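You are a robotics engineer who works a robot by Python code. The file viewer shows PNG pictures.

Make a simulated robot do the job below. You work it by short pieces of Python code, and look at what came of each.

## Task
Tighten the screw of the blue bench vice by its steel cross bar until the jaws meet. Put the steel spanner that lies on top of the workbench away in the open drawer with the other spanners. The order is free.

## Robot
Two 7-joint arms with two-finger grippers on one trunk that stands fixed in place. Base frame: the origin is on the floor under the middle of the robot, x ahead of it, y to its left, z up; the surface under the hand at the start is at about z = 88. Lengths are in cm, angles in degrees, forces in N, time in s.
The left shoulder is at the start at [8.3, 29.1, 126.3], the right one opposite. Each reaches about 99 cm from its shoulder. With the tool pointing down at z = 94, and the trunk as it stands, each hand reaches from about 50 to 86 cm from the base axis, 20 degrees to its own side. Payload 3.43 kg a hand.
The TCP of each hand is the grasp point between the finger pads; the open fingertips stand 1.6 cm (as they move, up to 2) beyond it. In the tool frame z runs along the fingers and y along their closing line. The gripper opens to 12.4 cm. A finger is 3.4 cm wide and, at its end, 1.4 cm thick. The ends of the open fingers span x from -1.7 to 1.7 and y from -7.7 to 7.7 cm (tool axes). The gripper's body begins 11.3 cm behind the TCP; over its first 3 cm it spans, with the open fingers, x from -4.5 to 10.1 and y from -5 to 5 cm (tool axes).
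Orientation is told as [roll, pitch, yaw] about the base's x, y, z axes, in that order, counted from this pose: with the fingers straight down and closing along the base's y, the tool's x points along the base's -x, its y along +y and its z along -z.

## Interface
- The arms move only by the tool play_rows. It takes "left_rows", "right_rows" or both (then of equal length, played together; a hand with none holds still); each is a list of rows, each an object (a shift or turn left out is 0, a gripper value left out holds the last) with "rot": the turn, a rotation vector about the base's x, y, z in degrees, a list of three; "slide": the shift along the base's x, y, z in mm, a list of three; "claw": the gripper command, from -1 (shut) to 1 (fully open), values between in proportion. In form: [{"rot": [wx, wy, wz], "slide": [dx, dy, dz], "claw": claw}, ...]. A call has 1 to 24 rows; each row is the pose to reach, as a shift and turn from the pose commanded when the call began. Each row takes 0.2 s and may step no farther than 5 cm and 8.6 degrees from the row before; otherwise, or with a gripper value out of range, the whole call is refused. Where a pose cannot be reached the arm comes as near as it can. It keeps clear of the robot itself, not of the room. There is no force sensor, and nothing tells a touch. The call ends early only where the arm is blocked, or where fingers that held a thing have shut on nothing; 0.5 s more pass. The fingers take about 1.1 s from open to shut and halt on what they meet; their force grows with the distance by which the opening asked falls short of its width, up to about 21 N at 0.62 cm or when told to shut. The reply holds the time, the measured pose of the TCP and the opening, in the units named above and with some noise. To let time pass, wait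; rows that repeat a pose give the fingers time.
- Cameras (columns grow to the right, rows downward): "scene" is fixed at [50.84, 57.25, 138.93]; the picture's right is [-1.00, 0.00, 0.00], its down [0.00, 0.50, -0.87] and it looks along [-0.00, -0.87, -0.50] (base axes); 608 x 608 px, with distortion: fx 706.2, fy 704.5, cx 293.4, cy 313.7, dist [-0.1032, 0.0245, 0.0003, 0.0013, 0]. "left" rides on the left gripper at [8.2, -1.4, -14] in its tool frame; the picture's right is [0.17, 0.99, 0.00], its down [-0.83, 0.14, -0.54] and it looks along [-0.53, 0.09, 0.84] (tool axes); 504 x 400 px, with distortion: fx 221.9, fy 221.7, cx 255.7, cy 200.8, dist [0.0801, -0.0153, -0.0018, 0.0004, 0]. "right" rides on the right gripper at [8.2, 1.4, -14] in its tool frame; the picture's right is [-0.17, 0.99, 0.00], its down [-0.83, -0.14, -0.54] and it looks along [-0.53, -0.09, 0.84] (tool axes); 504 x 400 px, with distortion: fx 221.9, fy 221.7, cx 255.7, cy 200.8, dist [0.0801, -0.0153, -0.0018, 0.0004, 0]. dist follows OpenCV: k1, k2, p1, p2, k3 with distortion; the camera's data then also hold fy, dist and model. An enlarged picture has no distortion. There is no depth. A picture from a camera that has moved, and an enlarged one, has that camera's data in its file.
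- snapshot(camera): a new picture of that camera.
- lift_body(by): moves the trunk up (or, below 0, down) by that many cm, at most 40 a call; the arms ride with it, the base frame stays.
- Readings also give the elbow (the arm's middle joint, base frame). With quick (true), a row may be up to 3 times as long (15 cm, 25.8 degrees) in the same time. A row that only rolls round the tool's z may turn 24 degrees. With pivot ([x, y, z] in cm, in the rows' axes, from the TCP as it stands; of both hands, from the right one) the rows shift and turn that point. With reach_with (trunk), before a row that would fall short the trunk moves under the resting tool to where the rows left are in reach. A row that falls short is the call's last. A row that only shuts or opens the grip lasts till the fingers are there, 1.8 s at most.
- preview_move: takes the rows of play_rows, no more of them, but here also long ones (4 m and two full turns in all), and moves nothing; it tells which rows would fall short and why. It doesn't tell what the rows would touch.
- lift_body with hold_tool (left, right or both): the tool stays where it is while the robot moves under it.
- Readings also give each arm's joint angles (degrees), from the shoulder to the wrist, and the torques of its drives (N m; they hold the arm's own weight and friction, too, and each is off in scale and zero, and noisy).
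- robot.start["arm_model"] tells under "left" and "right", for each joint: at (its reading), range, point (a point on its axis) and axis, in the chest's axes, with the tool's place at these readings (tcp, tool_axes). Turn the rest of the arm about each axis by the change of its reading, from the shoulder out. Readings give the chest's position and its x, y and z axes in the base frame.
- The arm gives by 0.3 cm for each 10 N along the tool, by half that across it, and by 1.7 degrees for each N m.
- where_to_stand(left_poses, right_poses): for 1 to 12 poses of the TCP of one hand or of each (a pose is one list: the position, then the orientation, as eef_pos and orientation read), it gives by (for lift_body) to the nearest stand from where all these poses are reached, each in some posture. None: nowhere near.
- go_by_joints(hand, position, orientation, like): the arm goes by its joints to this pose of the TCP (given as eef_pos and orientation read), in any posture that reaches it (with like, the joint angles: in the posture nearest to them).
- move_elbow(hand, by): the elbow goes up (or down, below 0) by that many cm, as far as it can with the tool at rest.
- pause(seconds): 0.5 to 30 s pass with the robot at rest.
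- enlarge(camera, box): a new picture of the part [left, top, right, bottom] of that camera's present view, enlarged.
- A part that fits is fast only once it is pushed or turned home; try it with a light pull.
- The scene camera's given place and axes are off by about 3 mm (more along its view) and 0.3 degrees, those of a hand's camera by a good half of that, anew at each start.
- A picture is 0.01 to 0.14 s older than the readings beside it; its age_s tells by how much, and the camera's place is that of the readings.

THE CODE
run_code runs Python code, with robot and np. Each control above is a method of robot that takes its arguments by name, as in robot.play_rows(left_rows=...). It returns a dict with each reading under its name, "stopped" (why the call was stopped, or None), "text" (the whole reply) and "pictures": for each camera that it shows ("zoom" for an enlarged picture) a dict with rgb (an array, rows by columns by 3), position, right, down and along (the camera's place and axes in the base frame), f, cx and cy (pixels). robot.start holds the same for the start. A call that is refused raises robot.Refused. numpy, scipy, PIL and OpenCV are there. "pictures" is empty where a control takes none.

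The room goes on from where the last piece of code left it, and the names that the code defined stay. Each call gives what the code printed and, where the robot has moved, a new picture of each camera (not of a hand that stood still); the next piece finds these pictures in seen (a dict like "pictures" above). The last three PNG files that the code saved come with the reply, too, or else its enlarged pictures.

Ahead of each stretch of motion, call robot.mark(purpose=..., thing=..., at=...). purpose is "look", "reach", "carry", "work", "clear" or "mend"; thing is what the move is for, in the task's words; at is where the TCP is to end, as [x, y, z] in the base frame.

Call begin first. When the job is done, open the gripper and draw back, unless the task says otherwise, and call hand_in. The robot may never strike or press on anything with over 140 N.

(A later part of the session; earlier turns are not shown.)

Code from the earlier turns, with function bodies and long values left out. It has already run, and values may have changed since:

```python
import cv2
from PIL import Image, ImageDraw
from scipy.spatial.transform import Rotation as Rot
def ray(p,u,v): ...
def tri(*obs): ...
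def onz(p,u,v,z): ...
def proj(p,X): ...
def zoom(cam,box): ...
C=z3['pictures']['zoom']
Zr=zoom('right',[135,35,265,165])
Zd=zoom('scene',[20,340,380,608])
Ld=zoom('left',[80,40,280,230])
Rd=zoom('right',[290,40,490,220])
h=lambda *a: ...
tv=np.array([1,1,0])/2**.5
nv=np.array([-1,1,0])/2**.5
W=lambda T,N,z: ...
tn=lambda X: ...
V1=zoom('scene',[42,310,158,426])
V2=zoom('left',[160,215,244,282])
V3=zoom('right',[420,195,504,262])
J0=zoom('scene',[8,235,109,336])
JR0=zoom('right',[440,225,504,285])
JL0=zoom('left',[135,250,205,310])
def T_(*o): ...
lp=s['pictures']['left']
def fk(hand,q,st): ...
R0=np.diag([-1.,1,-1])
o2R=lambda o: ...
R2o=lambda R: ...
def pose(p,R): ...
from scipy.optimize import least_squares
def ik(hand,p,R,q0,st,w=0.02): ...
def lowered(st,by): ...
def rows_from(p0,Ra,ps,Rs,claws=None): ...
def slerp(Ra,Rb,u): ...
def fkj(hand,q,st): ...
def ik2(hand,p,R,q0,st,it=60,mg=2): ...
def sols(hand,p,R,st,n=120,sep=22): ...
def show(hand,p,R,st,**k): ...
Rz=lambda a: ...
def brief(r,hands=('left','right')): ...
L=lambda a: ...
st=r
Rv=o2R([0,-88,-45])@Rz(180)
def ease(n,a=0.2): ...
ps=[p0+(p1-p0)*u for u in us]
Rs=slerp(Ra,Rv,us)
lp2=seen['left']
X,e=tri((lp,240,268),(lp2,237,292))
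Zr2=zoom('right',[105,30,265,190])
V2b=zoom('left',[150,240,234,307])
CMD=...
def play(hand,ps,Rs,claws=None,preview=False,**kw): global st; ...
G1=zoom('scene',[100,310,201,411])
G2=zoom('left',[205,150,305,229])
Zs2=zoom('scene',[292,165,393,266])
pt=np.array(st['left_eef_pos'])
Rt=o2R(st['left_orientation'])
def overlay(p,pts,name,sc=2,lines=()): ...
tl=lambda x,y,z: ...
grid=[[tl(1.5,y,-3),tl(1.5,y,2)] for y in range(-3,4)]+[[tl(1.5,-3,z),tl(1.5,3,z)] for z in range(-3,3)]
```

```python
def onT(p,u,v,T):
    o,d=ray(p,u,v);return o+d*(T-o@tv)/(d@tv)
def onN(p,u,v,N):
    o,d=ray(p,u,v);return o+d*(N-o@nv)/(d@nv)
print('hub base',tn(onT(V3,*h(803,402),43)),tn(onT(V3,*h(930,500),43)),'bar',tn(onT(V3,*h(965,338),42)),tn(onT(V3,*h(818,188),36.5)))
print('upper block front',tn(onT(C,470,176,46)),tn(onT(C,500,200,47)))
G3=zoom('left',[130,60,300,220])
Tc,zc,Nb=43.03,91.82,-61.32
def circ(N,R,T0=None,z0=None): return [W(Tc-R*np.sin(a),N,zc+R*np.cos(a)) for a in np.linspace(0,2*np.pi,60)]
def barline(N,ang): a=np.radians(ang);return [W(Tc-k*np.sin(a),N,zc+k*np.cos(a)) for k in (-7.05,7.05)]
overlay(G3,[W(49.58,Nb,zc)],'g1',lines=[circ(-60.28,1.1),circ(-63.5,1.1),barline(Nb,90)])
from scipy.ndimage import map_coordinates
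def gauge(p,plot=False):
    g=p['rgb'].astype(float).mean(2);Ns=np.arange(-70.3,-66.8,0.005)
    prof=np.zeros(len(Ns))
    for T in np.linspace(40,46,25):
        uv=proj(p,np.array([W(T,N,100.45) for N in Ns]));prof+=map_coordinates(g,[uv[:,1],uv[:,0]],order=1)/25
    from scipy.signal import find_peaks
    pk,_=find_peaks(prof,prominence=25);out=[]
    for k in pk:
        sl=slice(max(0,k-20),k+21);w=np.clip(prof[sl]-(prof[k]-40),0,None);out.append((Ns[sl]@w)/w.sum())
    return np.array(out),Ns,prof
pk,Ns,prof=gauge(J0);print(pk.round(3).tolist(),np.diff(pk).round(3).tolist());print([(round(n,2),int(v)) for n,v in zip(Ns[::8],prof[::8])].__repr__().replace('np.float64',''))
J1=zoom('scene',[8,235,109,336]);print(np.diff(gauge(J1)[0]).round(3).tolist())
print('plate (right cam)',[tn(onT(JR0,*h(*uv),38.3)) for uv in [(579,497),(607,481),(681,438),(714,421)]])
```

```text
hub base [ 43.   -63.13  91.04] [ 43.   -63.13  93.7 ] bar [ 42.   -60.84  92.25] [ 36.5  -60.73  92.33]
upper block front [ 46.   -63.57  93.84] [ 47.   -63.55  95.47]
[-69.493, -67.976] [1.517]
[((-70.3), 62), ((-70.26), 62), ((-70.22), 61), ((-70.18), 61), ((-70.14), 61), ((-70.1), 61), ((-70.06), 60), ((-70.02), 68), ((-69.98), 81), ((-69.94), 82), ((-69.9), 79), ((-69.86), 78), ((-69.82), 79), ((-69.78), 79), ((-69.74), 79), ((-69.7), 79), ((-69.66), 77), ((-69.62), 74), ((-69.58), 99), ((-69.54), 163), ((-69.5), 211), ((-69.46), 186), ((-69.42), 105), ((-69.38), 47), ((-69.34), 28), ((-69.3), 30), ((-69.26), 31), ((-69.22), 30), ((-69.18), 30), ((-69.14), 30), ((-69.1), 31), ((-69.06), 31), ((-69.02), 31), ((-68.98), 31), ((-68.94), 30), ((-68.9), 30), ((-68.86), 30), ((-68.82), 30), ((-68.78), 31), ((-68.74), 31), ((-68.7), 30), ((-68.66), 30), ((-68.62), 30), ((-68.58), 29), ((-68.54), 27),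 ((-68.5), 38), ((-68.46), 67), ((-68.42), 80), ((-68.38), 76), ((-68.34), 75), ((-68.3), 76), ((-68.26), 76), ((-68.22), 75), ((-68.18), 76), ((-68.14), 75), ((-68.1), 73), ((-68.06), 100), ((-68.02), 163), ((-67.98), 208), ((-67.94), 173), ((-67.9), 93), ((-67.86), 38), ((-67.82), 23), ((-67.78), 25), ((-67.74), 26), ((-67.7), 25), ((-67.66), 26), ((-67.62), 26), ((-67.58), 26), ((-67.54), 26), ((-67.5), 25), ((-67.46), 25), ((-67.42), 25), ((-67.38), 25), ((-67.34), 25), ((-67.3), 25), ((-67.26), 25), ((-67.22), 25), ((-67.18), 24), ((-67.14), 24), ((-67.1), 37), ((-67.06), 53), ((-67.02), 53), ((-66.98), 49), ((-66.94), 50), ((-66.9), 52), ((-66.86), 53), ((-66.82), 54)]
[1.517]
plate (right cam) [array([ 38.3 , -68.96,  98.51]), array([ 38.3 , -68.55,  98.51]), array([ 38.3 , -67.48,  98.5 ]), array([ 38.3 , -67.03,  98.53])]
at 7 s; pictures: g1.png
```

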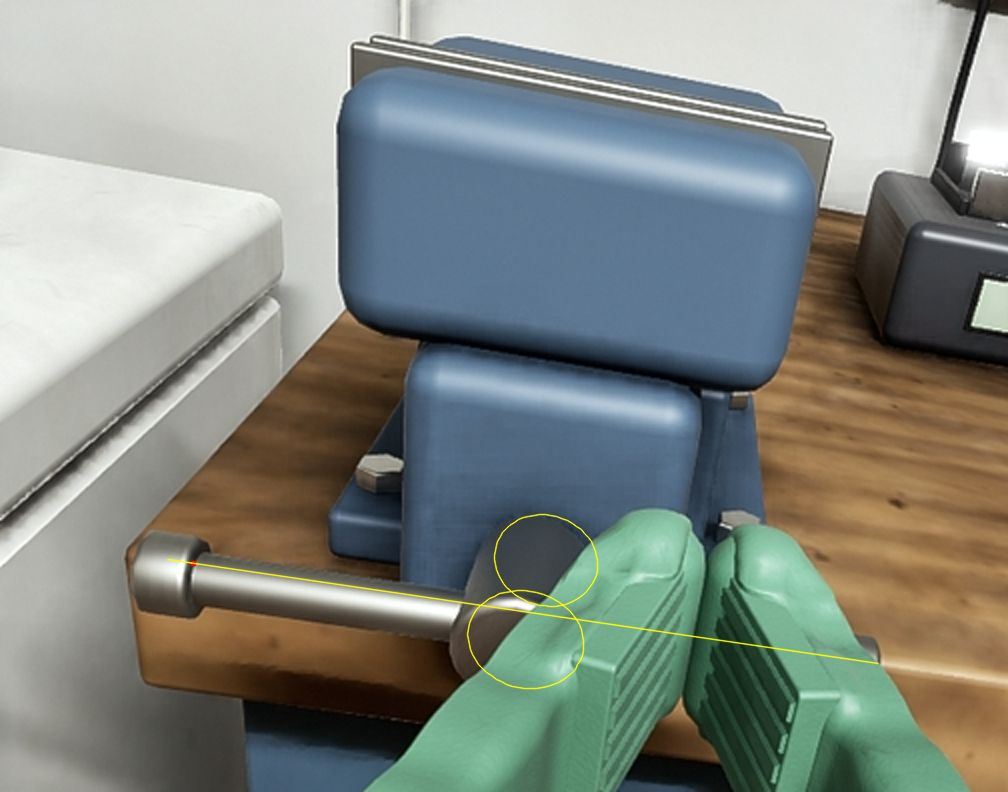

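```python
OBS={
'hub':[(V1,'S',*h(664,586)),(V2,'L0',*h(546,303)),(V2b,'L1',278,207)],
'fk':[(V1,'S',*h(1083,338)),(V2,'L0',*h(273,119)),(V2b,'L1',111,109),(V3,'R0',*h(818,188))],
'nk':[(V1,'S',*h(105,787)),(V2,'L0',*h(718,510)),(V2b,'L1',382,317),(G3,'L2',*h(170,573))],
'mn':[(J0,'S',*h(217,735)),(JL0,'L0',*h(735,594)),(G3,'L2',*h(353,45))],
'mf':[(J0,'S',*h(1063,427)),(JL0,'L0',*h(295,287)),(JR0,'R0',*h(849,546)),(G3,'L2',*h(832,137))],
'fn':[(J0,'S',*h(145,684)),(JL0,'L0',*h(671,625)),(G3,'L2',*h(371,40))],
'ff':[(J0,'S',*h(988,383)),(JL0,'L0',*h(229,323)),(JR0,'R0',*h(737,606)),(G3,'L2',*h(826,123))],
'pa':[(G1,'S',*h(748,396)),(G2,'L2',*h(703,511))],
'pb':[(G1,'S',*h(551,488)),(G2,'L2',*h(333,459))],
'pc':[(G1,'S',*h(779,375)),(G2,'L2',*h(777,512))],
'pd':[(G1,'S',*h(497,506)),(G2,'L2',*h(254,436))],
'13':[(Zs2,'S',*h(342,604)),(Zr,'R0',287,286),(Zr2,'R1',287.5,290.5)],
'ring':[(Zs2,'S',*h(1069,530)),(Zr,'R0',179.5,52.5),(Zr2,'R1',164,53)],
'knot':[(Zs2,'S',*h(445,510)),(Zr,'R0',188,263),(Zr2,'R1',186.5,267)],
'ta':[(Zs2,'S',*h(72,621)),(Zr,'R0',314,353),(Zr2,'R1',318,355.5)],
'tb':[(Zs2,'S',*h(113,654)),(Zr,'R0',333,340),(Zr2,'R1',336,343)],
'd1':[(Zd,'S',571,234),(Ld,'L0',*h(309,49)),(Rd,'R0',*h(375,68))],
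'd2':[(Zd,'S',562,229),(Ld,'L0',*h(294,64)),(Rd,'R0',*h(356,89))],
'd3':[(Zd,'S',138,530),(Ld,'L0',*h(812,650)),(Rd,'R0',*h(865,567))],
'd4':[(Zd,'S',130,521),(Ld,'L0',*h(797,659)),(Rd,'R0',*h(846,582))],
'r1':[(Zd,'S',402,267),(Ld,'L0',*h(284,298))],
'r2':[(Zd,'S',314,311),(Ld,'L0',*h(386,428))],
'r3':[(Zd,'S',253,354),(Ld,'L0',*h(468,502))],
}
SYM=[('pa','pb',pt.copy(),Rt.copy()),('pc','pd',pt.copy(),Rt.copy())]
def corr(p,d):
    M=np.stack([p['right'],p['down'],p['along']],1);M2=M@Rot.from_rotvec(np.radians(d[3:])).as_matrix()
    q=dict(p);q['position']=p['position']+M@d[:3];q['right'],q['down'],q['along']=M2.T;return q
def bundle():
    names=list(OBS);views=sorted({o[1] for v in OBS.values() for o in v if o[1]!='S'})
    X0=np.array([tri(*[(o[0],o[2],o[3]) for o in OBS[n]])[0] for n in names]);nc=18+6*len(views)
    def get(x,v):
        k='SLR'.index(v[0]);d=x[6*k:6*k+6].copy()
        if v in views: j=18+6*views.index(v);d+=x[j:j+6]
        return d
    def f(x):
        X=x[nc:].reshape(-1,3);res=[x[:6]/[.3,.3,.5,.25,.25,.25],x[6:18]/([.17]*3+[.17]*3)[0],x[18:nc]/np.tile([.05]*3+[.1]*3,len(views))]
        for n,Xi in zip(names,X):
            for p,v,a,b in OBS[n]: res.append((proj(corr(p,get(x,v)),Xi)[0]-[a,b])/1.2)
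        for a,b,p_,R_ in SYM:
            m=((X[names.index(a)]+X[names.index(b)])/2-p_)@R_;res.append([m[1]/0.06])
        return np.concatenate(res)
    r=least_squares(f,np.r_[np.zeros(nc),X0.ravel()],loss='soft_l1')
    sd=np.sqrt(np.diag(np.linalg.inv(r.jac.T@r.jac)))[nc:].reshape(-1,3)
    print('cost',r.cost,len(r.fun),'max',np.abs(r.fun).max());print(r.x[:nc].reshape(-1,6),views)
    return {k:r.x[6*i:6*i+6] for i,k in enumerate('SLR')},dict(zip(names,r.x[nc:].reshape(-1,3))),dict(zip(names,sd))
CAL,PX,SD=bundle()
for n in PX: print(n,PX[n],tn(PX[n]),SD[n], (PX[n]-pt)@Rt if n[0]=='p' else '')
```

```text
cost 8.537313344170956 182 max 1.1533719300748992
[[ 0.03  0.11  0.22 -0.15  0.18  0.15]
 [ 0.1  -0.07  0.05 -0.08  0.2  -0.08]
 [-0.05  0.01  0.04  0.09 -0.07 -0.09]
 [ 0.01 -0.01  0.   -0.    0.02 -0.  ]
 [ 0.01  0.01 -0.   -0.03  0.03 -0.03]
 [-0.01 -0.01  0.01  0.   -0.01  0.01]
 [-0.02  0.   -0.    0.04 -0.06 -0.05]
 [ 0.02 -0.    0.01 -0.01  0.03  0.02]] ['L0', 'L1', 'L2', 'R0', 'R1']
hub [ 72.68 -11.78  91.93] [ 43.06 -59.72  91.93] [0.14 0.09 0.12] 
fk [ 68.78 -17.11  91.95] [ 36.54 -60.73  91.95] [0.13 0.09 0.12] 
nk [77.99 -7.89 91.94] [ 49.57 -60.73  91.94] [0.15 0.09 0.13] 
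mn [ 81.24 -13.63 100.46] [ 47.8  -67.09 100.46] [0.15 0.1  0.11] 
mf [ 74.53 -20.35 100.48] [ 38.31 -67.09 100.48] [0.13 0.1  0.1 ] 
fn [ 82.3  -14.7  100.45] [ 47.8  -68.59 100.45] [0.15 0.1  0.11] 
ff [ 75.58 -21.43 100.48] [ 38.29 -68.59 100.48] [0.13 0.1  0.1 ] 
pa [ 65.19 -10.08  96.26] [ 38.96 -53.22  96.26] [0.14 0.18 0.17] [ 1.16  1.15 -2.31]
pb [66.77 -8.46 96.27] [ 41.23 -53.2   96.27] [0.14 0.12 0.15] [ 1.17 -1.12 -2.35]
pc [ 64.97 -10.57  96.2 ] [ 38.47 -53.42  96.2 ] [0.15 0.2  0.18] [ 1.1   1.65 -2.11]
pd [67.24 -8.24 96.23] [ 41.72 -53.38  96.23] [0.14 0.12 0.14] [ 1.14 -1.61 -2.17]
13 [ 44.84 -67.36  88.54] [-15.92 -79.34  88.54] [0.14 0.19 0.18] 
ring [ 33.1  -69.45  88.92] [-25.7  -72.51  88.92] [0.14 0.21 0.2 ] 
knot [ 42.86 -72.77  87.99] [-21.15 -81.76  87.99] [0.15 0.22 0.2 ] 
ta [ 49.1  -66.82  88.48] [-12.53 -81.96  88.48] [0.14 0.19 0.18] 
tb [ 48.48 -65.51  88.46] [-12.05 -80.6   88.46] [0.14 0.19 0.18] 
d1 [ 39.47 -34.63  66.66] [  3.42 -52.39  66.66] [0.13 0.17 0.23] 
d2 [ 40.3  -35.54  66.6 ] [  3.37 -53.63  66.6 ] [0.13 0.17 0.23] 
d3 [74.38  0.17 66.76] [ 52.71 -52.48  66.76] [0.19 0.14 0.23] 
d4 [75.26 -0.75 66.68] [ 52.69 -53.74  66.68] [0.2  0.13 0.23] 
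r1 [ 56.94 -43.15  55.48] [  9.75 -70.77  55.48] [0.19 0.37 0.44] 
r2 [ 66.03 -36.35  55.24] [ 20.99 -72.39  55.24] [0.22 0.34 0.42] 
r3 [ 71.51 -29.92  55.3 ] [ 29.4  -71.72  55.3 ] [0.23 0.32 0.41]
at 7 s; pictures: none, as the robot has not moved
```

```python
Tc,zc,Nb=43.05,91.94,-60.73;Rc=4.2
def cp(phi,N,R=Rc): a=np.radians(phi);return W(Tc-R*np.sin(a),N,zc+R*np.cos(a))
p0=CMD['left'][0];pe=cp(40,-60.55)
ps=[p0+(pe-p0)*u for u in (0.12,0.36,0.62,0.84,0.97)]
phis=44+(240-44)*np.r_[0,ease(18,0.22)]
ps+=[cp(f,-60.55-0.15*max(0,f-60)/180) for f in phis]
t=play('left',ps,Rv,preview=True);print(t)
LOG=[]
def look():
    global Jn,Vn
    Jn=zoom('scene',[8,235,109,336]);Vn=zoom('scene',[15,275,195,455]);pk=gauge(Jn)[0];print('edges',pk.round(3).tolist(),'dist',np.diff(pk).round(3).tolist())
if t.startswith('every'):
    robot.mark(purpose='work',thing='steel cross bar of the blue bench vice',at=L(ps[-1]))
    r=play('left',ps,Rv);LOG.append((240,r));look()
```

```text
every row is in reach
stopped: None t 12.2
left [ 75.95 -10.03  89.7 ] TN [ 46.61 -60.8   89.7 ] [3.0, 88.0, 137.8] w 0.0 
  q [87.4, 17.0, -79.3, 83.1, 14.0, -13.6, -125.5] 
  tau [27.21, -2.14, 10.61, 5.23, 3.41, 1.18, -0.2] elbow [39.99, 37.41, 94.11] [54.73 -1.82 94.11]
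[8.39, -0.13, 117.98] [ 0.82  0.   -0.57] [-31.9, 27.1]
  err TN [-0.07 -0.1  -0.14] rot [-0.   0.1 -0.2]
edges [-69.494, -68.27] dist [1.224]
at 12 s; pictures: scene, left, 043_zoom.png, 044_zoom.png
```

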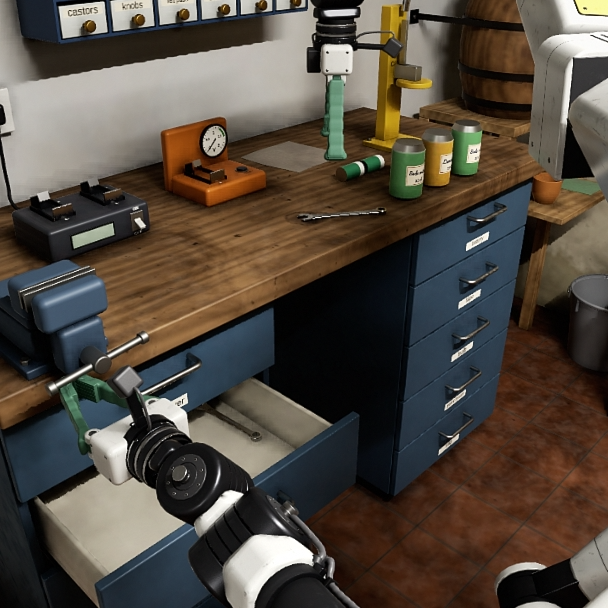

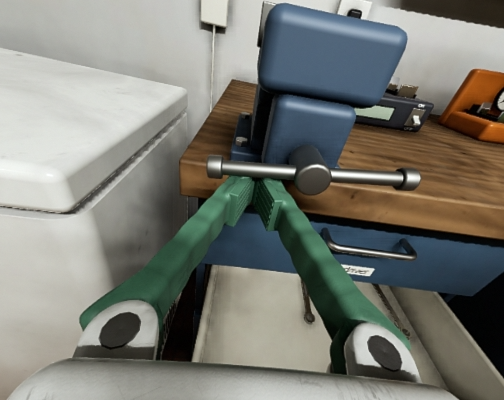

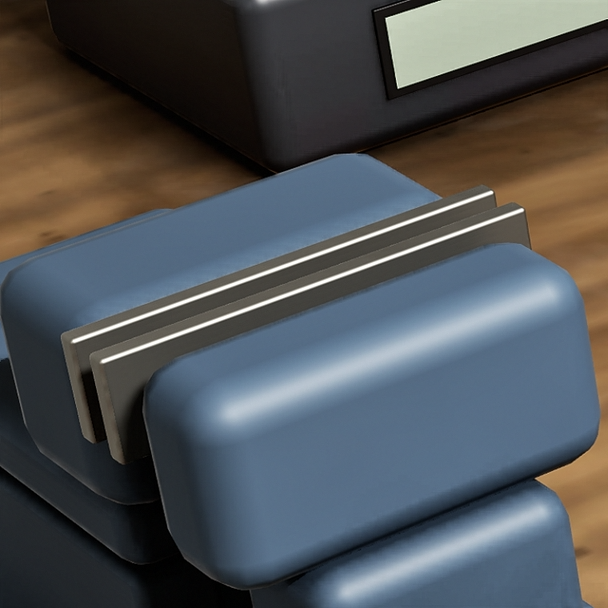

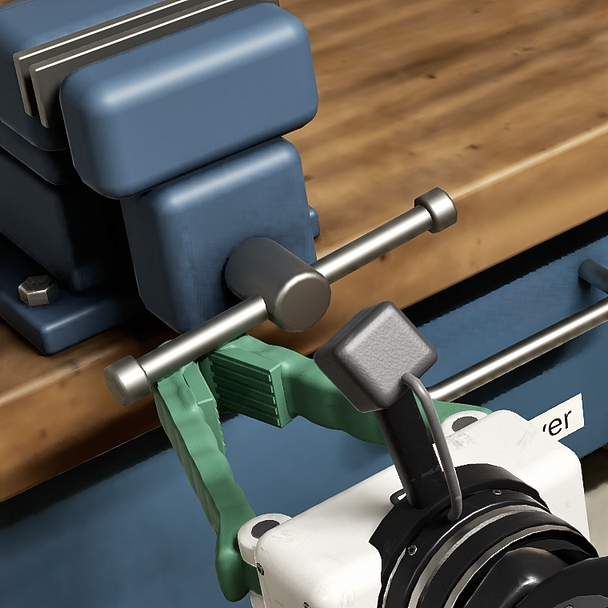

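```python
def profile(p,T,z,Ns):
    g=p['rgb'].astype(float);uv=proj(p,np.array([W(T,N,z) for N in Ns]));return np.stack([map_coordinates(g[...,c],[uv[:,1],uv[:,0]],order=1) for c in range(3)],-1)
def rect(p,T,zs,Ns): return np.array([profile(p,T,z,Ns) for z in zs]).astype(np.uint8)
Ns=np.arange(-69.6,-66.6,0.005);zs=np.arange(101,98,-0.005)
im=np.hstack([rect(corr(JR0,CAL['R']),38.28,zs,Ns),rect(corr(J0,CAL['S']),47.83,zs,Ns)]).copy()
im=np.clip(im.astype(float)*1.8,0,255).astype(np.uint8)
for k in range(0,1200,20): im[290:(320 if k%100==0 else 300),k]=(255,0,0)
Image.fromarray(im).save('g1.png')
def barang(p,uvn,uvf,N):
    a=tn(onN(p,*uvn,N));b=tn(onN(p,*uvf,N));return a,b,np.degrees(np.arctan2(-(a[0]-b[0]),a[2]-b[2]))%360
print(barang(corr(Vn,CAL['S']),(127,380),(436,210),Nb-0.29),barang(corr(seen['left'],CAL['L']),(215.5,166.5),(408,179),Nb-0.29))
```

```text
(array([ 49.55, -61.02,  91.36]), array([ 36.57, -61.02,  92.53]), np.float64(264.8555489909939)) (array([ 49.55, -61.02,  91.49]), array([ 36.57, -61.02,  92.7 ]), np.float64(264.69432951674617))
at 12 s; pictures: g1.png
```

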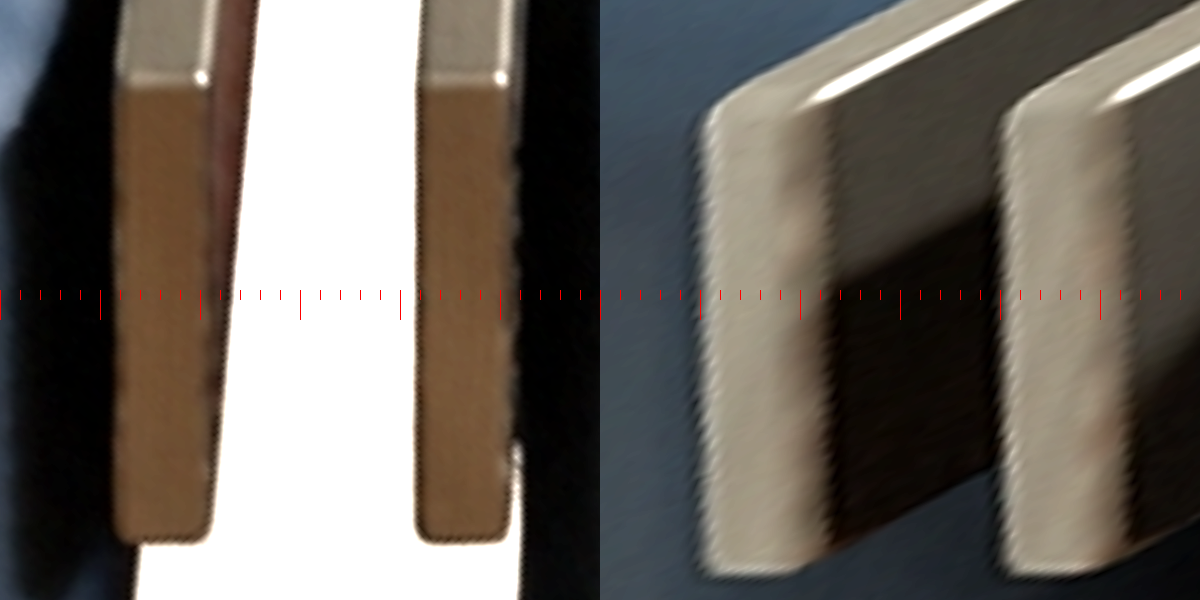

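```python
Nof=lambda f:Nb-0.6*(f+28-90)/360+0.22
phis=240+(628-240)*ease(24,0.14)
ps=[cp(f,Nof(f)) for f in phis]
t=play('left',ps,Rv,preview=True);print(t)
if t.startswith('every'):
    robot.mark(purpose='work',thing='steel cross bar of the blue bench vice',at=L(ps[-1]))
    r=play('left',ps,Rv);LOG.append((628,r));look()
```

```text
every row is in reach
stopped: None t 17.2
left [ 76.78 -10.29  90.15] TN [ 47.02 -61.57  90.15] [0.1, 86.8, 134.7] w 0.0 
  q [89.2, 16.9, -79.7, 82.7, 12.2, -14.5, -123.7] 
  tau [42.31, -0.87, 19.69, 7.88, 10.31, 3.35, -0.18] elbow [41.05, 37.15, 95.01] [55.3  -2.76 95.01]
[8.33, -0.12, 117.94] [ 0.82  0.   -0.57] [-31.9, 27.1]
  err TN [-0.23 -0.11 -1.64] rot [ 1.2  0.  -0.4]
edges [-69.494, -68.887] dist [0.607]
at 17 s; pictures: scene, left, 048_zoom.png, 049_zoom.png
```

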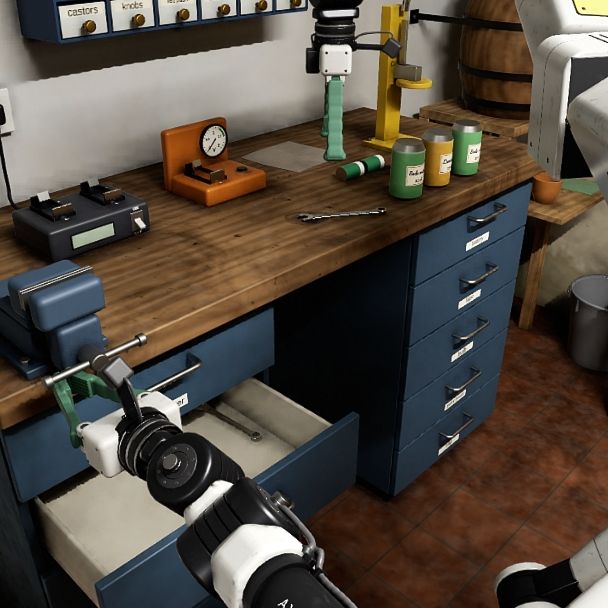

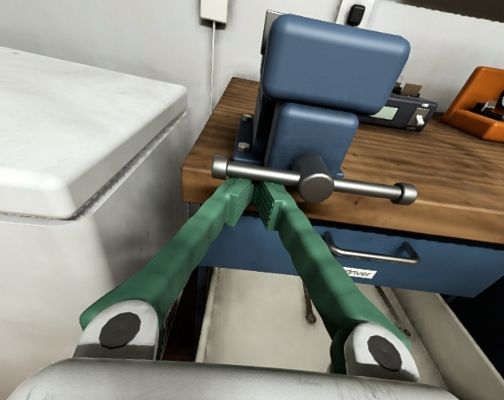

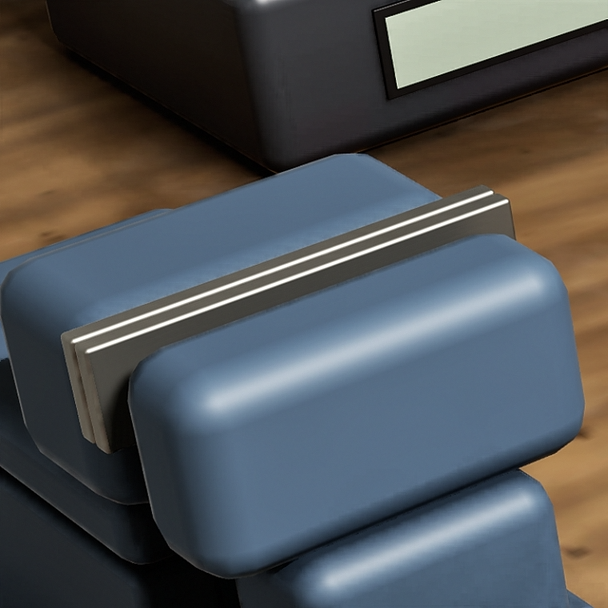

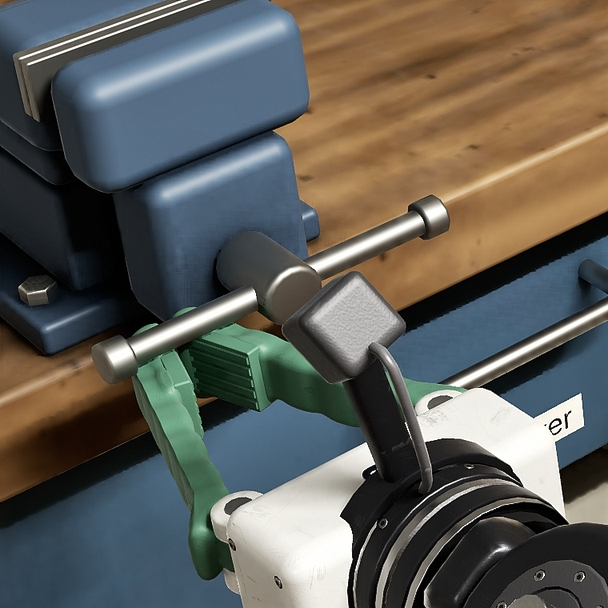

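```python
print(barang(corr(Vn,CAL['S']),(114,359),(429,217),Nb-0.9),barang(corr(seen['left'],CAL['L']),(220,166.5),(404.5,194),Nb-0.9))
K1=zoom('scene',[5,280,55,330]);K2=zoom('left',[200,130,310,217]);K3=zoom('left',[235,0,319,66])
overlay(K1,[],'g1');overlay(K2,[],'g2');overlay(K3,[],'g3')
def force(hand,r,r0):
    J=fkj(hand,r[hand+'_joint angles'],r)[3][:3]*180/np.pi/100
    d=np.array(r[hand+'_joint torques'])-r0[hand+'_joint torques'];F=np.linalg.lstsq(J.T,d,rcond=None)[0];return tn(F),d-J.T@F
print(force('left',LOG[-1][1],LOG[0][1]))
```

```text
(array([ 49.59, -61.63,  91.97]), array([ 36.54, -61.63,  91.94]), np.float64(270.132868280599)) (array([ 49.54, -61.63,  91.9 ]), array([ 36.38, -61.63,  91.85]), np.float64(270.22115932421514))
(array([ 6.26,  2.75, 19.26]), array([ 1.6 ,  0.44, -2.34, -0.37,  0.76,  0.85,  0.02]))
at 17 s; pictures: g1.png, g2.png, g3.png
```

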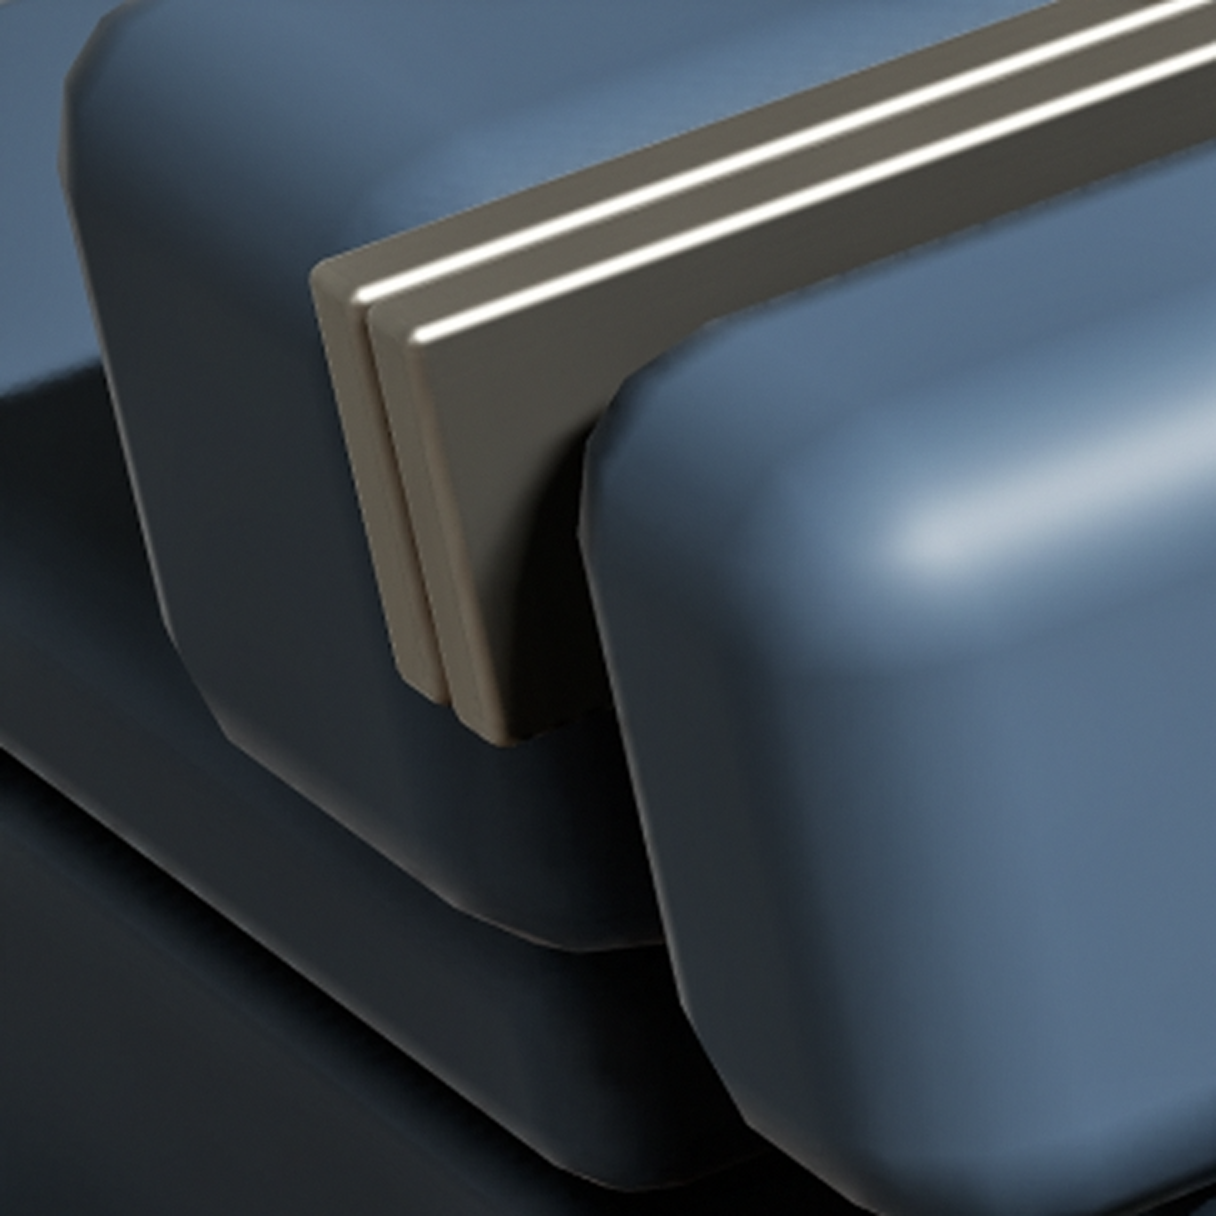

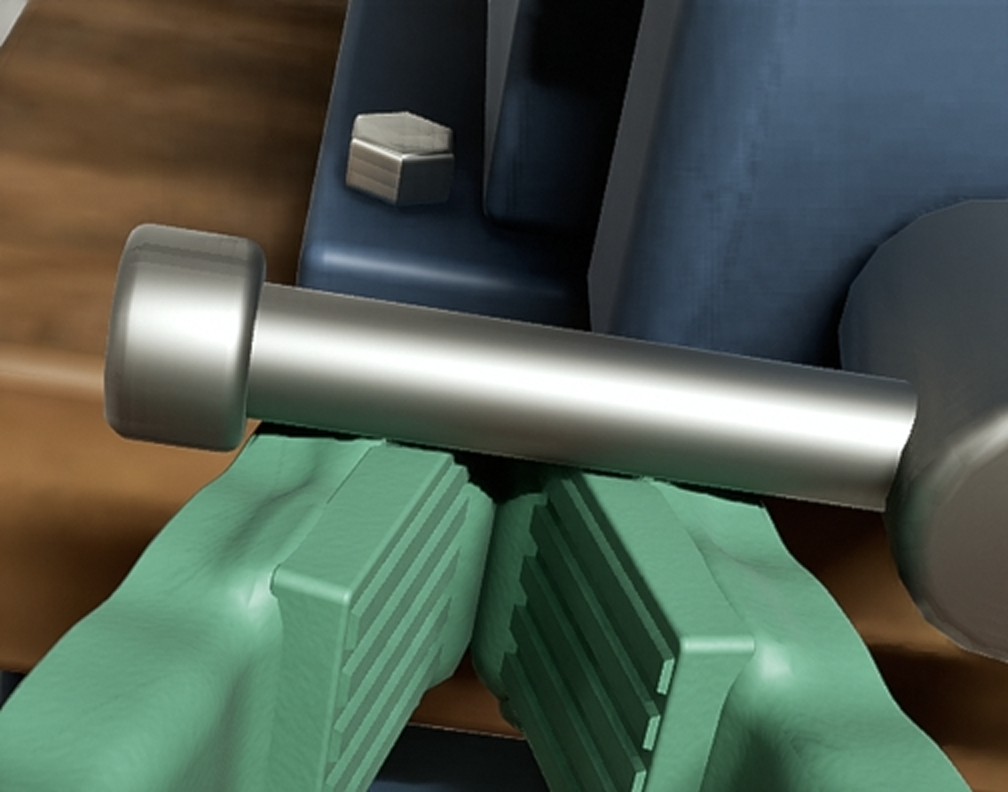

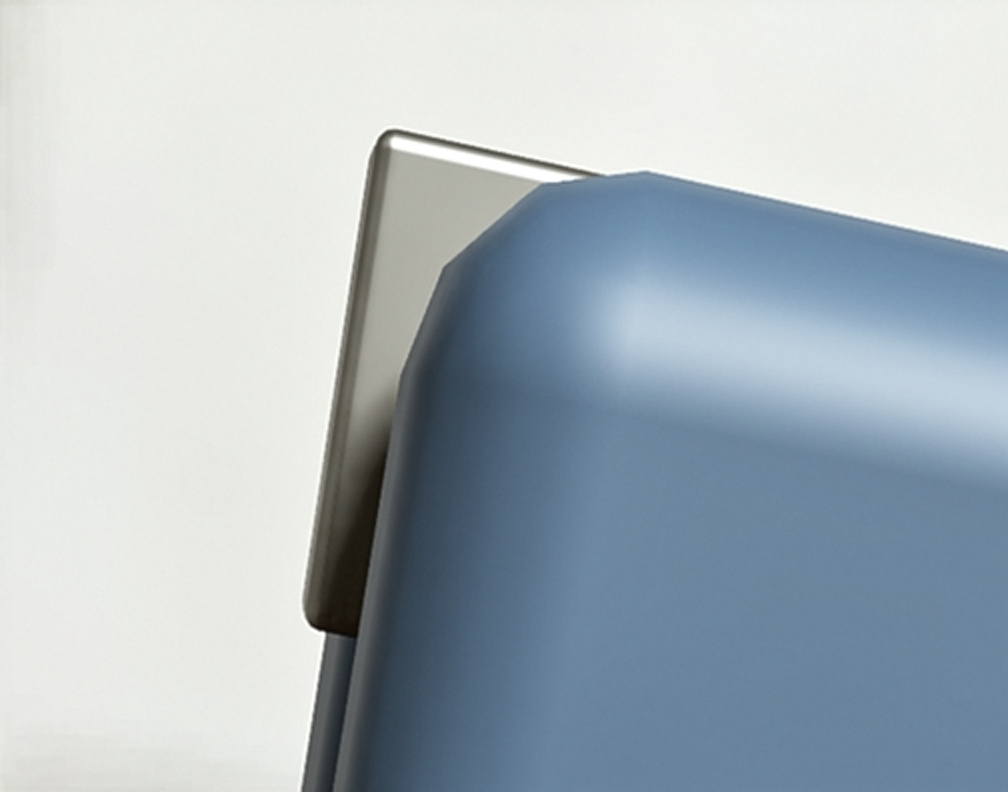

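```python
def trunk(by):
    d=dict(st);k=-by/10;d['chest position']=np.array([8.15,0,117.95])+k*np.array([1.2,0,-9.4]);a=np.radians(34.7+4.5*k)
    d['chest axes']=[[np.cos(a),0,-np.sin(a)],[0,1,0],[np.sin(a),0,np.cos(a)]];return d
Zc=corr(Zr2,CAL['R'])
e1=(onz(Zc,167,85,88.6)+onz(Zc,191,76,88.6))/2;e2=(onz(Zc,283,311,88.5)+onz(Zc,310,302,88.5))/2
print(e1,e2,'yaw',np.degrees(np.arctan2(*(e2-e1)[1::-1])),'ends',onz(Zc,155,26,88.9),onz(Zc,329,352,88.5))
Rt_=lambda a:Rot.from_rotvec(tv*np.radians(a)).as_matrix()
print(tn((Rt_(-10)@o2R([0,0,45]))[:,2]))
pg=np.array([40.9,-68.05,90]);Rg=o2R([0,0,10])
for by,tilt,Td in ((0,10,16),(-10,10,18),(-15,10,18),(-20,8,18),(-20,8,22),(-25,8,18),(-30,8,20)):
    q=st['right_joint angles'];pp=CMD['right'][0];Ra=R0;b0=0;Rd_=Rt_(-tilt)@o2R([0,0,45]);print(by,tilt,Td)
    for p1,Rb,b1 in [(pg,Rg,0),(W(Td,-60.5,92),Rd_,0),(W(Td,-60.5,92+by),Rd_,by),(W(Td,-62,56.7),Rd_,by)]:
        em=0
        for u in np.linspace(0,1,9)[1:]:
            tk=trunk(b0+(b1-b0)*u);q,e=ik2('right',pp+(p1-pp)*u,slerp(Ra,Rb,u),q,tk);em=max(em,e)
        pp,Ra,b0=p1,Rb,b1
        print('  ',q.round(0),round(em,2),*tn(fkj('right',q,tk)[2][3:6]).round(1))
```

```text
[ 34.2 -69.4  88.6] [ 45.87 -67.2   88.5 ] yaw 10.6879677404184 ends [ 32.07 -69.52  88.9 ] [ 48.97 -66.1   88.5 ]
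[-0.   -0.17 -0.98]
0 10 16
   [ 32. 109. -10. 100. -74.  16.  91.] 0.0 [-36.9 -56.  128.5] [-17.9 -75.2 122.2] [-19.2 -77.  114.5]
   [-17. 145.  49. 120. -66.  10. 122.] 0.01 [ -8.7 -60.9 135.6] [ 15.3 -53.7 123.7] [ 16.  -56.2 116.1]
   [-17. 145.  49. 120. -66.  10. 122.] 0.0 [ -8.7 -60.9 135.6] [ 15.3 -53.7 123.7] [ 16.  -56.2 116.1]
   [-64. 145.  49.  94. -43. -19. 102.] 2.09 [ -5.1 -64.5 109.8] [ 13.6 -60.1  89.8] [ 13.6 -58.7  81.9]
-10 10 18
   [ 32. 109. -10. 100. -74.  16.  91.] 0.0 [-36.9 -56.  128.5] [-17.9 -75.2 122.2] [-19.2 -77.  114.5]
   [-22. 145.  57. 117. -72.   9. 121.] 0.01 [ -7.4 -61.9 133.2] [ 17.3 -53.8 123.7] [ 18.  -56.2 116.1]
   [-19. 144.  58. 119. -73.   8. 123.] 0.0 [ -7.  -63.  123.1] [ 17.4 -53.9 113.8] [ 18.  -56.2 106.1]
   [-55. 145.  60. 101. -62. -18. 110.] 0.0 [ -3.6 -65.6 103.4] [ 18.9 -58.8  88.7] [ 18.  -57.7  80.8]
-15 10 18
   [ 32. 109. -10. 100. -74.  16.  91.] 0.0 [-36.9 -56.  128.5] [-17.9 -75.2 122.2] [-19.2 -77.  114.5]
   [-22. 145.  57. 117. -72.   9. 121.] 0.01 [ -7.4 -61.9 133.2] [ 17.3 -53.8 123.7] [ 18.  -56.2 116.1]
   [-17. 143.  58. 120. -73.   7. 124.] 0.0 [ -6.9 -63.6 118. ] [ 17.4 -54.  108.8] [ 18.  -56.2 101.1]
   [-44. 145.  55. 107. -62. -14. 115.] 0.0 [ -3.2 -66.1 103.6] [ 18.8 -58.2  88.8] [ 18.  -57.7  80.8]
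-20 8 18
   [ 32. 109. -10. 100. -74.  16.  91.] 0.0 [-36.9 -56.  128.5] [-17.9 -75.2 122.2] [-19.2 -77.  114.5]
   [-21. 145.  54. 116. -69.  12. 120.] 0.01 [ -7.7 -61.7 133.8] [ 17.2 -54.6 123.8] [ 18.  -57.1 116.3]
   [-14. 143.  57. 120. -71.   9. 123.] 0.01 [ -7.1 -63.9 113.5] [ 17.3 -54.9 104. ] [ 18.  -57.1  96.3]
   [-32. 145.  50. 112. -61.  -7. 118.] 0.0 [ -3.4 -66.2 104. ] [ 18.5 -58.3  89. ] [ 18.  -58.6  81. ]
-20 8 22
   [ 32. 109. -10. 100. -74.  16.  91.] 0.0 [-36.9 -56.  128.5] [-17.9 -75.2 122.2] [-19.2 -77.  114.5]
   [-34. 145.  72. 108. -82.   8. 116.] 0.46 [ -5.3 -63.5 128.1] [ 20.8 -55.3 124. ] [ 21.4 -57.3 116.3]
   [-25. 145.  71. 112. -82.   7. 120.] 0.39 [ -3.9 -65.1 108.9] [ 21.5 -55.2 104. ] [ 22.  -57.1  96.3]
   [-44. 145.  70. 104. -74. -10. 114.] 0.0 [ -2.4 -66.4  98.1] [ 22.6 -58.8  89. ] [ 22.  -58.6  81. ]
-25 8 18
   [ 32. 109. -10. 100. -74.  16.  91.] 0.0 [-36.9 -56.  128.5] [-17.9 -75.2 122.2] [-19.2 -77.  114.5]
   [-21. 145.  54. 116. -69.  12. 120.] 0.01 [ -7.7 -61.7 133.8] [ 17.2 -54.6 123.8] [ 18.  -57.1 116.3]
   [-12. 142.  57. 121. -72.   8. 124.] 0.01 [ -6.9 -64.5 108.5] [ 17.3 -55.   99. ] [ 18.  -57.1  91.3]
   [-24. 143.  53. 116. -65.  -3. 120.] 0.0 [ -4.6 -66.3 102.2] [ 18.2 -57.9  89. ] [ 18.  -58.6  81. ]
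-30 8 20
   [ 32. 109. -10. 100. -74.  16.  91.] 0.0 [-36.9 -56.  128.5] [-17.9 -75.2 122.2] [-19.2 -77.  114.5]
   [-28. 145.  64. 111. -77.  10. 118.] 0.01 [ -6.3 -62.8 130.7] [ 19.3 -54.8 123.9] [ 20.  -57.1 116.3]
   [-18. 142.  68. 119. -80.   6. 123.] 0.0 [ -5.2 -66.  100.2] [ 19.5 -55.2  94.1] [ 20.  -57.1  86.3]
   [-24. 142.  65. 115. -76.   0. 120.] 0.01 [ -4.8 -66.9  97. ] [ 20.  -57.4  88.9] [ 20.  -58.6  81. ]
at 17 s; pictures: none, as the robot has not moved
```

```python
way=[(47.1,-61.45,90.9),(46.9,-61.45,89.9),(46.9,-61.2,89.1),(46.9,-60.2,88.7),(47,-58.4,88.6),(47.1,-56,88.6),(47.3,-53.3,88.6),(47.5,-50.5,88.6),(47.7,-47.8,88.6),(47.9,-45.5,88.6),(48,-43.8,88.6),(48,-43,88.6)]
ps=[W(*w) for w in way];cl=[-1,-1,-1,-1,-1,-0.7,-0.35,0,0.35,0.7,1,1]
t=play('left',ps,Rv,cl,preview=True);print(t)
if t.startswith('every'):
    robot.mark(purpose='clear',thing='steel cross bar of the blue bench vice',at=L(ps[-1]))
    r=play('left',ps,Rv,cl);look()
```

```text
every row is in reach
stopped: None t 20.0
left [64.41  3.63 88.58] TN [ 48.11 -42.98  88.58] [6.5, 88.1, 141.3] w 12.41 
  q [78.8, 41.4, -82.5, 111.3, 22.3, -15.0, -130.8] 
  tau [18.4, 5.37, 8.91, 5.62, 2.61, 1.35, -0.24] elbow [31.62, 52.0, 94.65] [59.13 14.41 94.65]
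[8.19, -0.15, 117.89] [ 0.82  0.   -0.57] [-31.9, 27.1]
  err TN [ 0.11  0.02 -0.02] rot [-0.11  0.22 -0.2 ]
edges [-69.494, -68.887] dist [0.608]
at 20 s; pictures: scene, left, 056_zoom.png, 057_zoom.png
```

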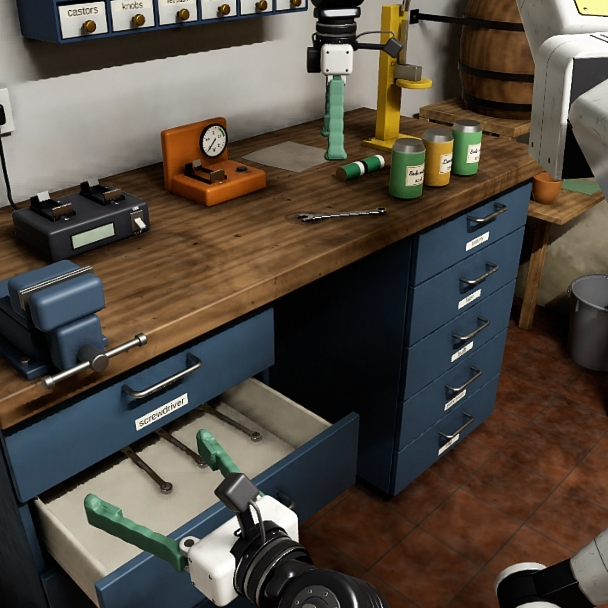

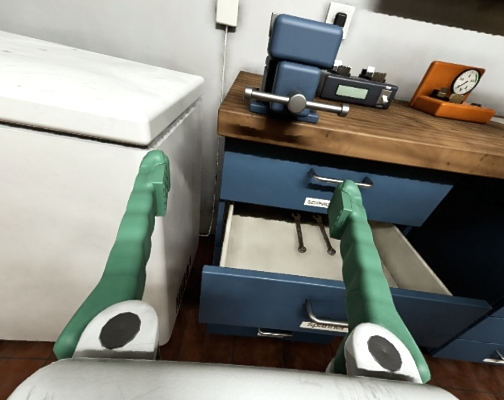

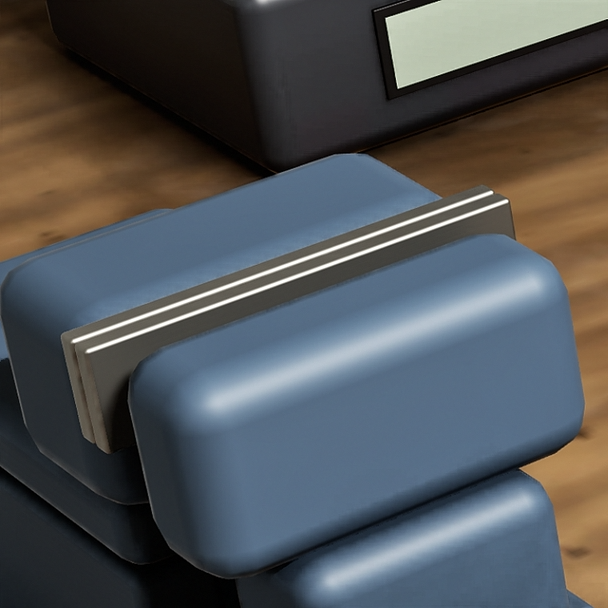

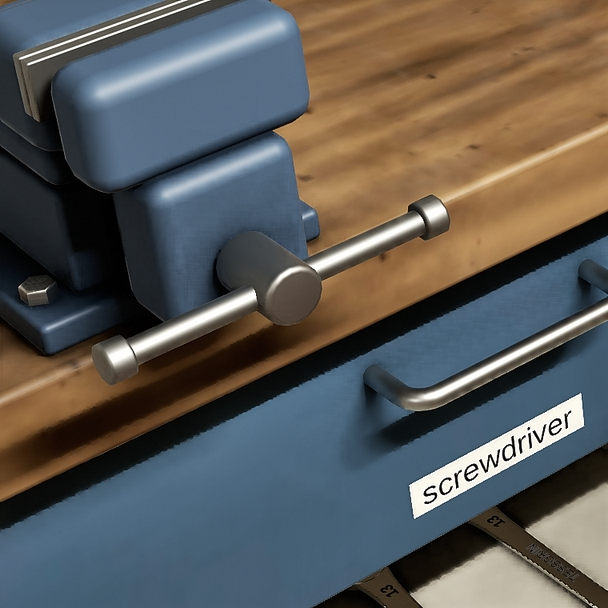

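```python
def bez(P,us):
    P=[np.array(p,float) for p in P];from math import comb;n=len(P)-1
    tt=np.linspace(0,1,400);C_=sum(comb(n,k)*((1-tt)**(n-k)*tt**k)[:,None]*P[k] for k in range(n+1))
    d=np.r_[0,np.cumsum(np.linalg.norm(np.diff(C_,axis=0),axis=1))];d/=d[-1]
    return [np.array([np.interp(u,d,C_[:,k]) for k in range(3)]) for u in us]
Rg=o2R([0,0,10.7]);pg=np.array([40.55,-68.2,92.3]);p0=CMD['right'][0];us=ease(11,0.3)
ps=bez([p0,[pg[0],pg[1],100],pg],us);Rs=slerp(CMD['right'][1],Rg,us*1.2);cw=lambda w:w/12.4*2-1
cl=[1+(cw(3.6)-1)*min(1,(i+1)/7) for i in range(11)]
t=play('right',ps,Rs,cl,preview=True);print(t)
if t.startswith('every'):
    robot.mark(purpose='reach',thing='steel spanner on the workbench',at=[40.55,-68.2,90.0])
    r=play('right',ps,Rs,cl);rfree=r
    H1=zoom('scene',[292,150,393,251]);H2=zoom('right',[200,150,300,229]);H3=zoom('right',[130,50,370,260])
    overlay(H1,[],'g1');overlay(H2,[],'g2');overlay(H3,[],'g3')
```

```text
every row is in reach
stopped: None t 22.6
right [ 40.49 -68.42  92.09] TN [-19.75 -77.01  92.09] [0.3, 0.1, 10.5] w 3.58 
  q [30.9, 118.3, -17.2, 101.2, -63.6, 24.0, 92.9] 
  tau [11.55, 17.0, 11.15, -4.18, 0.48, -0.23, 0.03] elbow [14.15, -63.52, 133.89] [-34.91 -54.92 133.89]
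[8.19, -0.16, 117.94] [ 0.82  0.   -0.57] [-31.9, 27.1]
  err TN [-0.2  -0.11 -0.21] rot [ 0.3  -0.09 -0.2 ]
at 23 s; pictures: scene, right, g1.png, g2.png, g3.png
```

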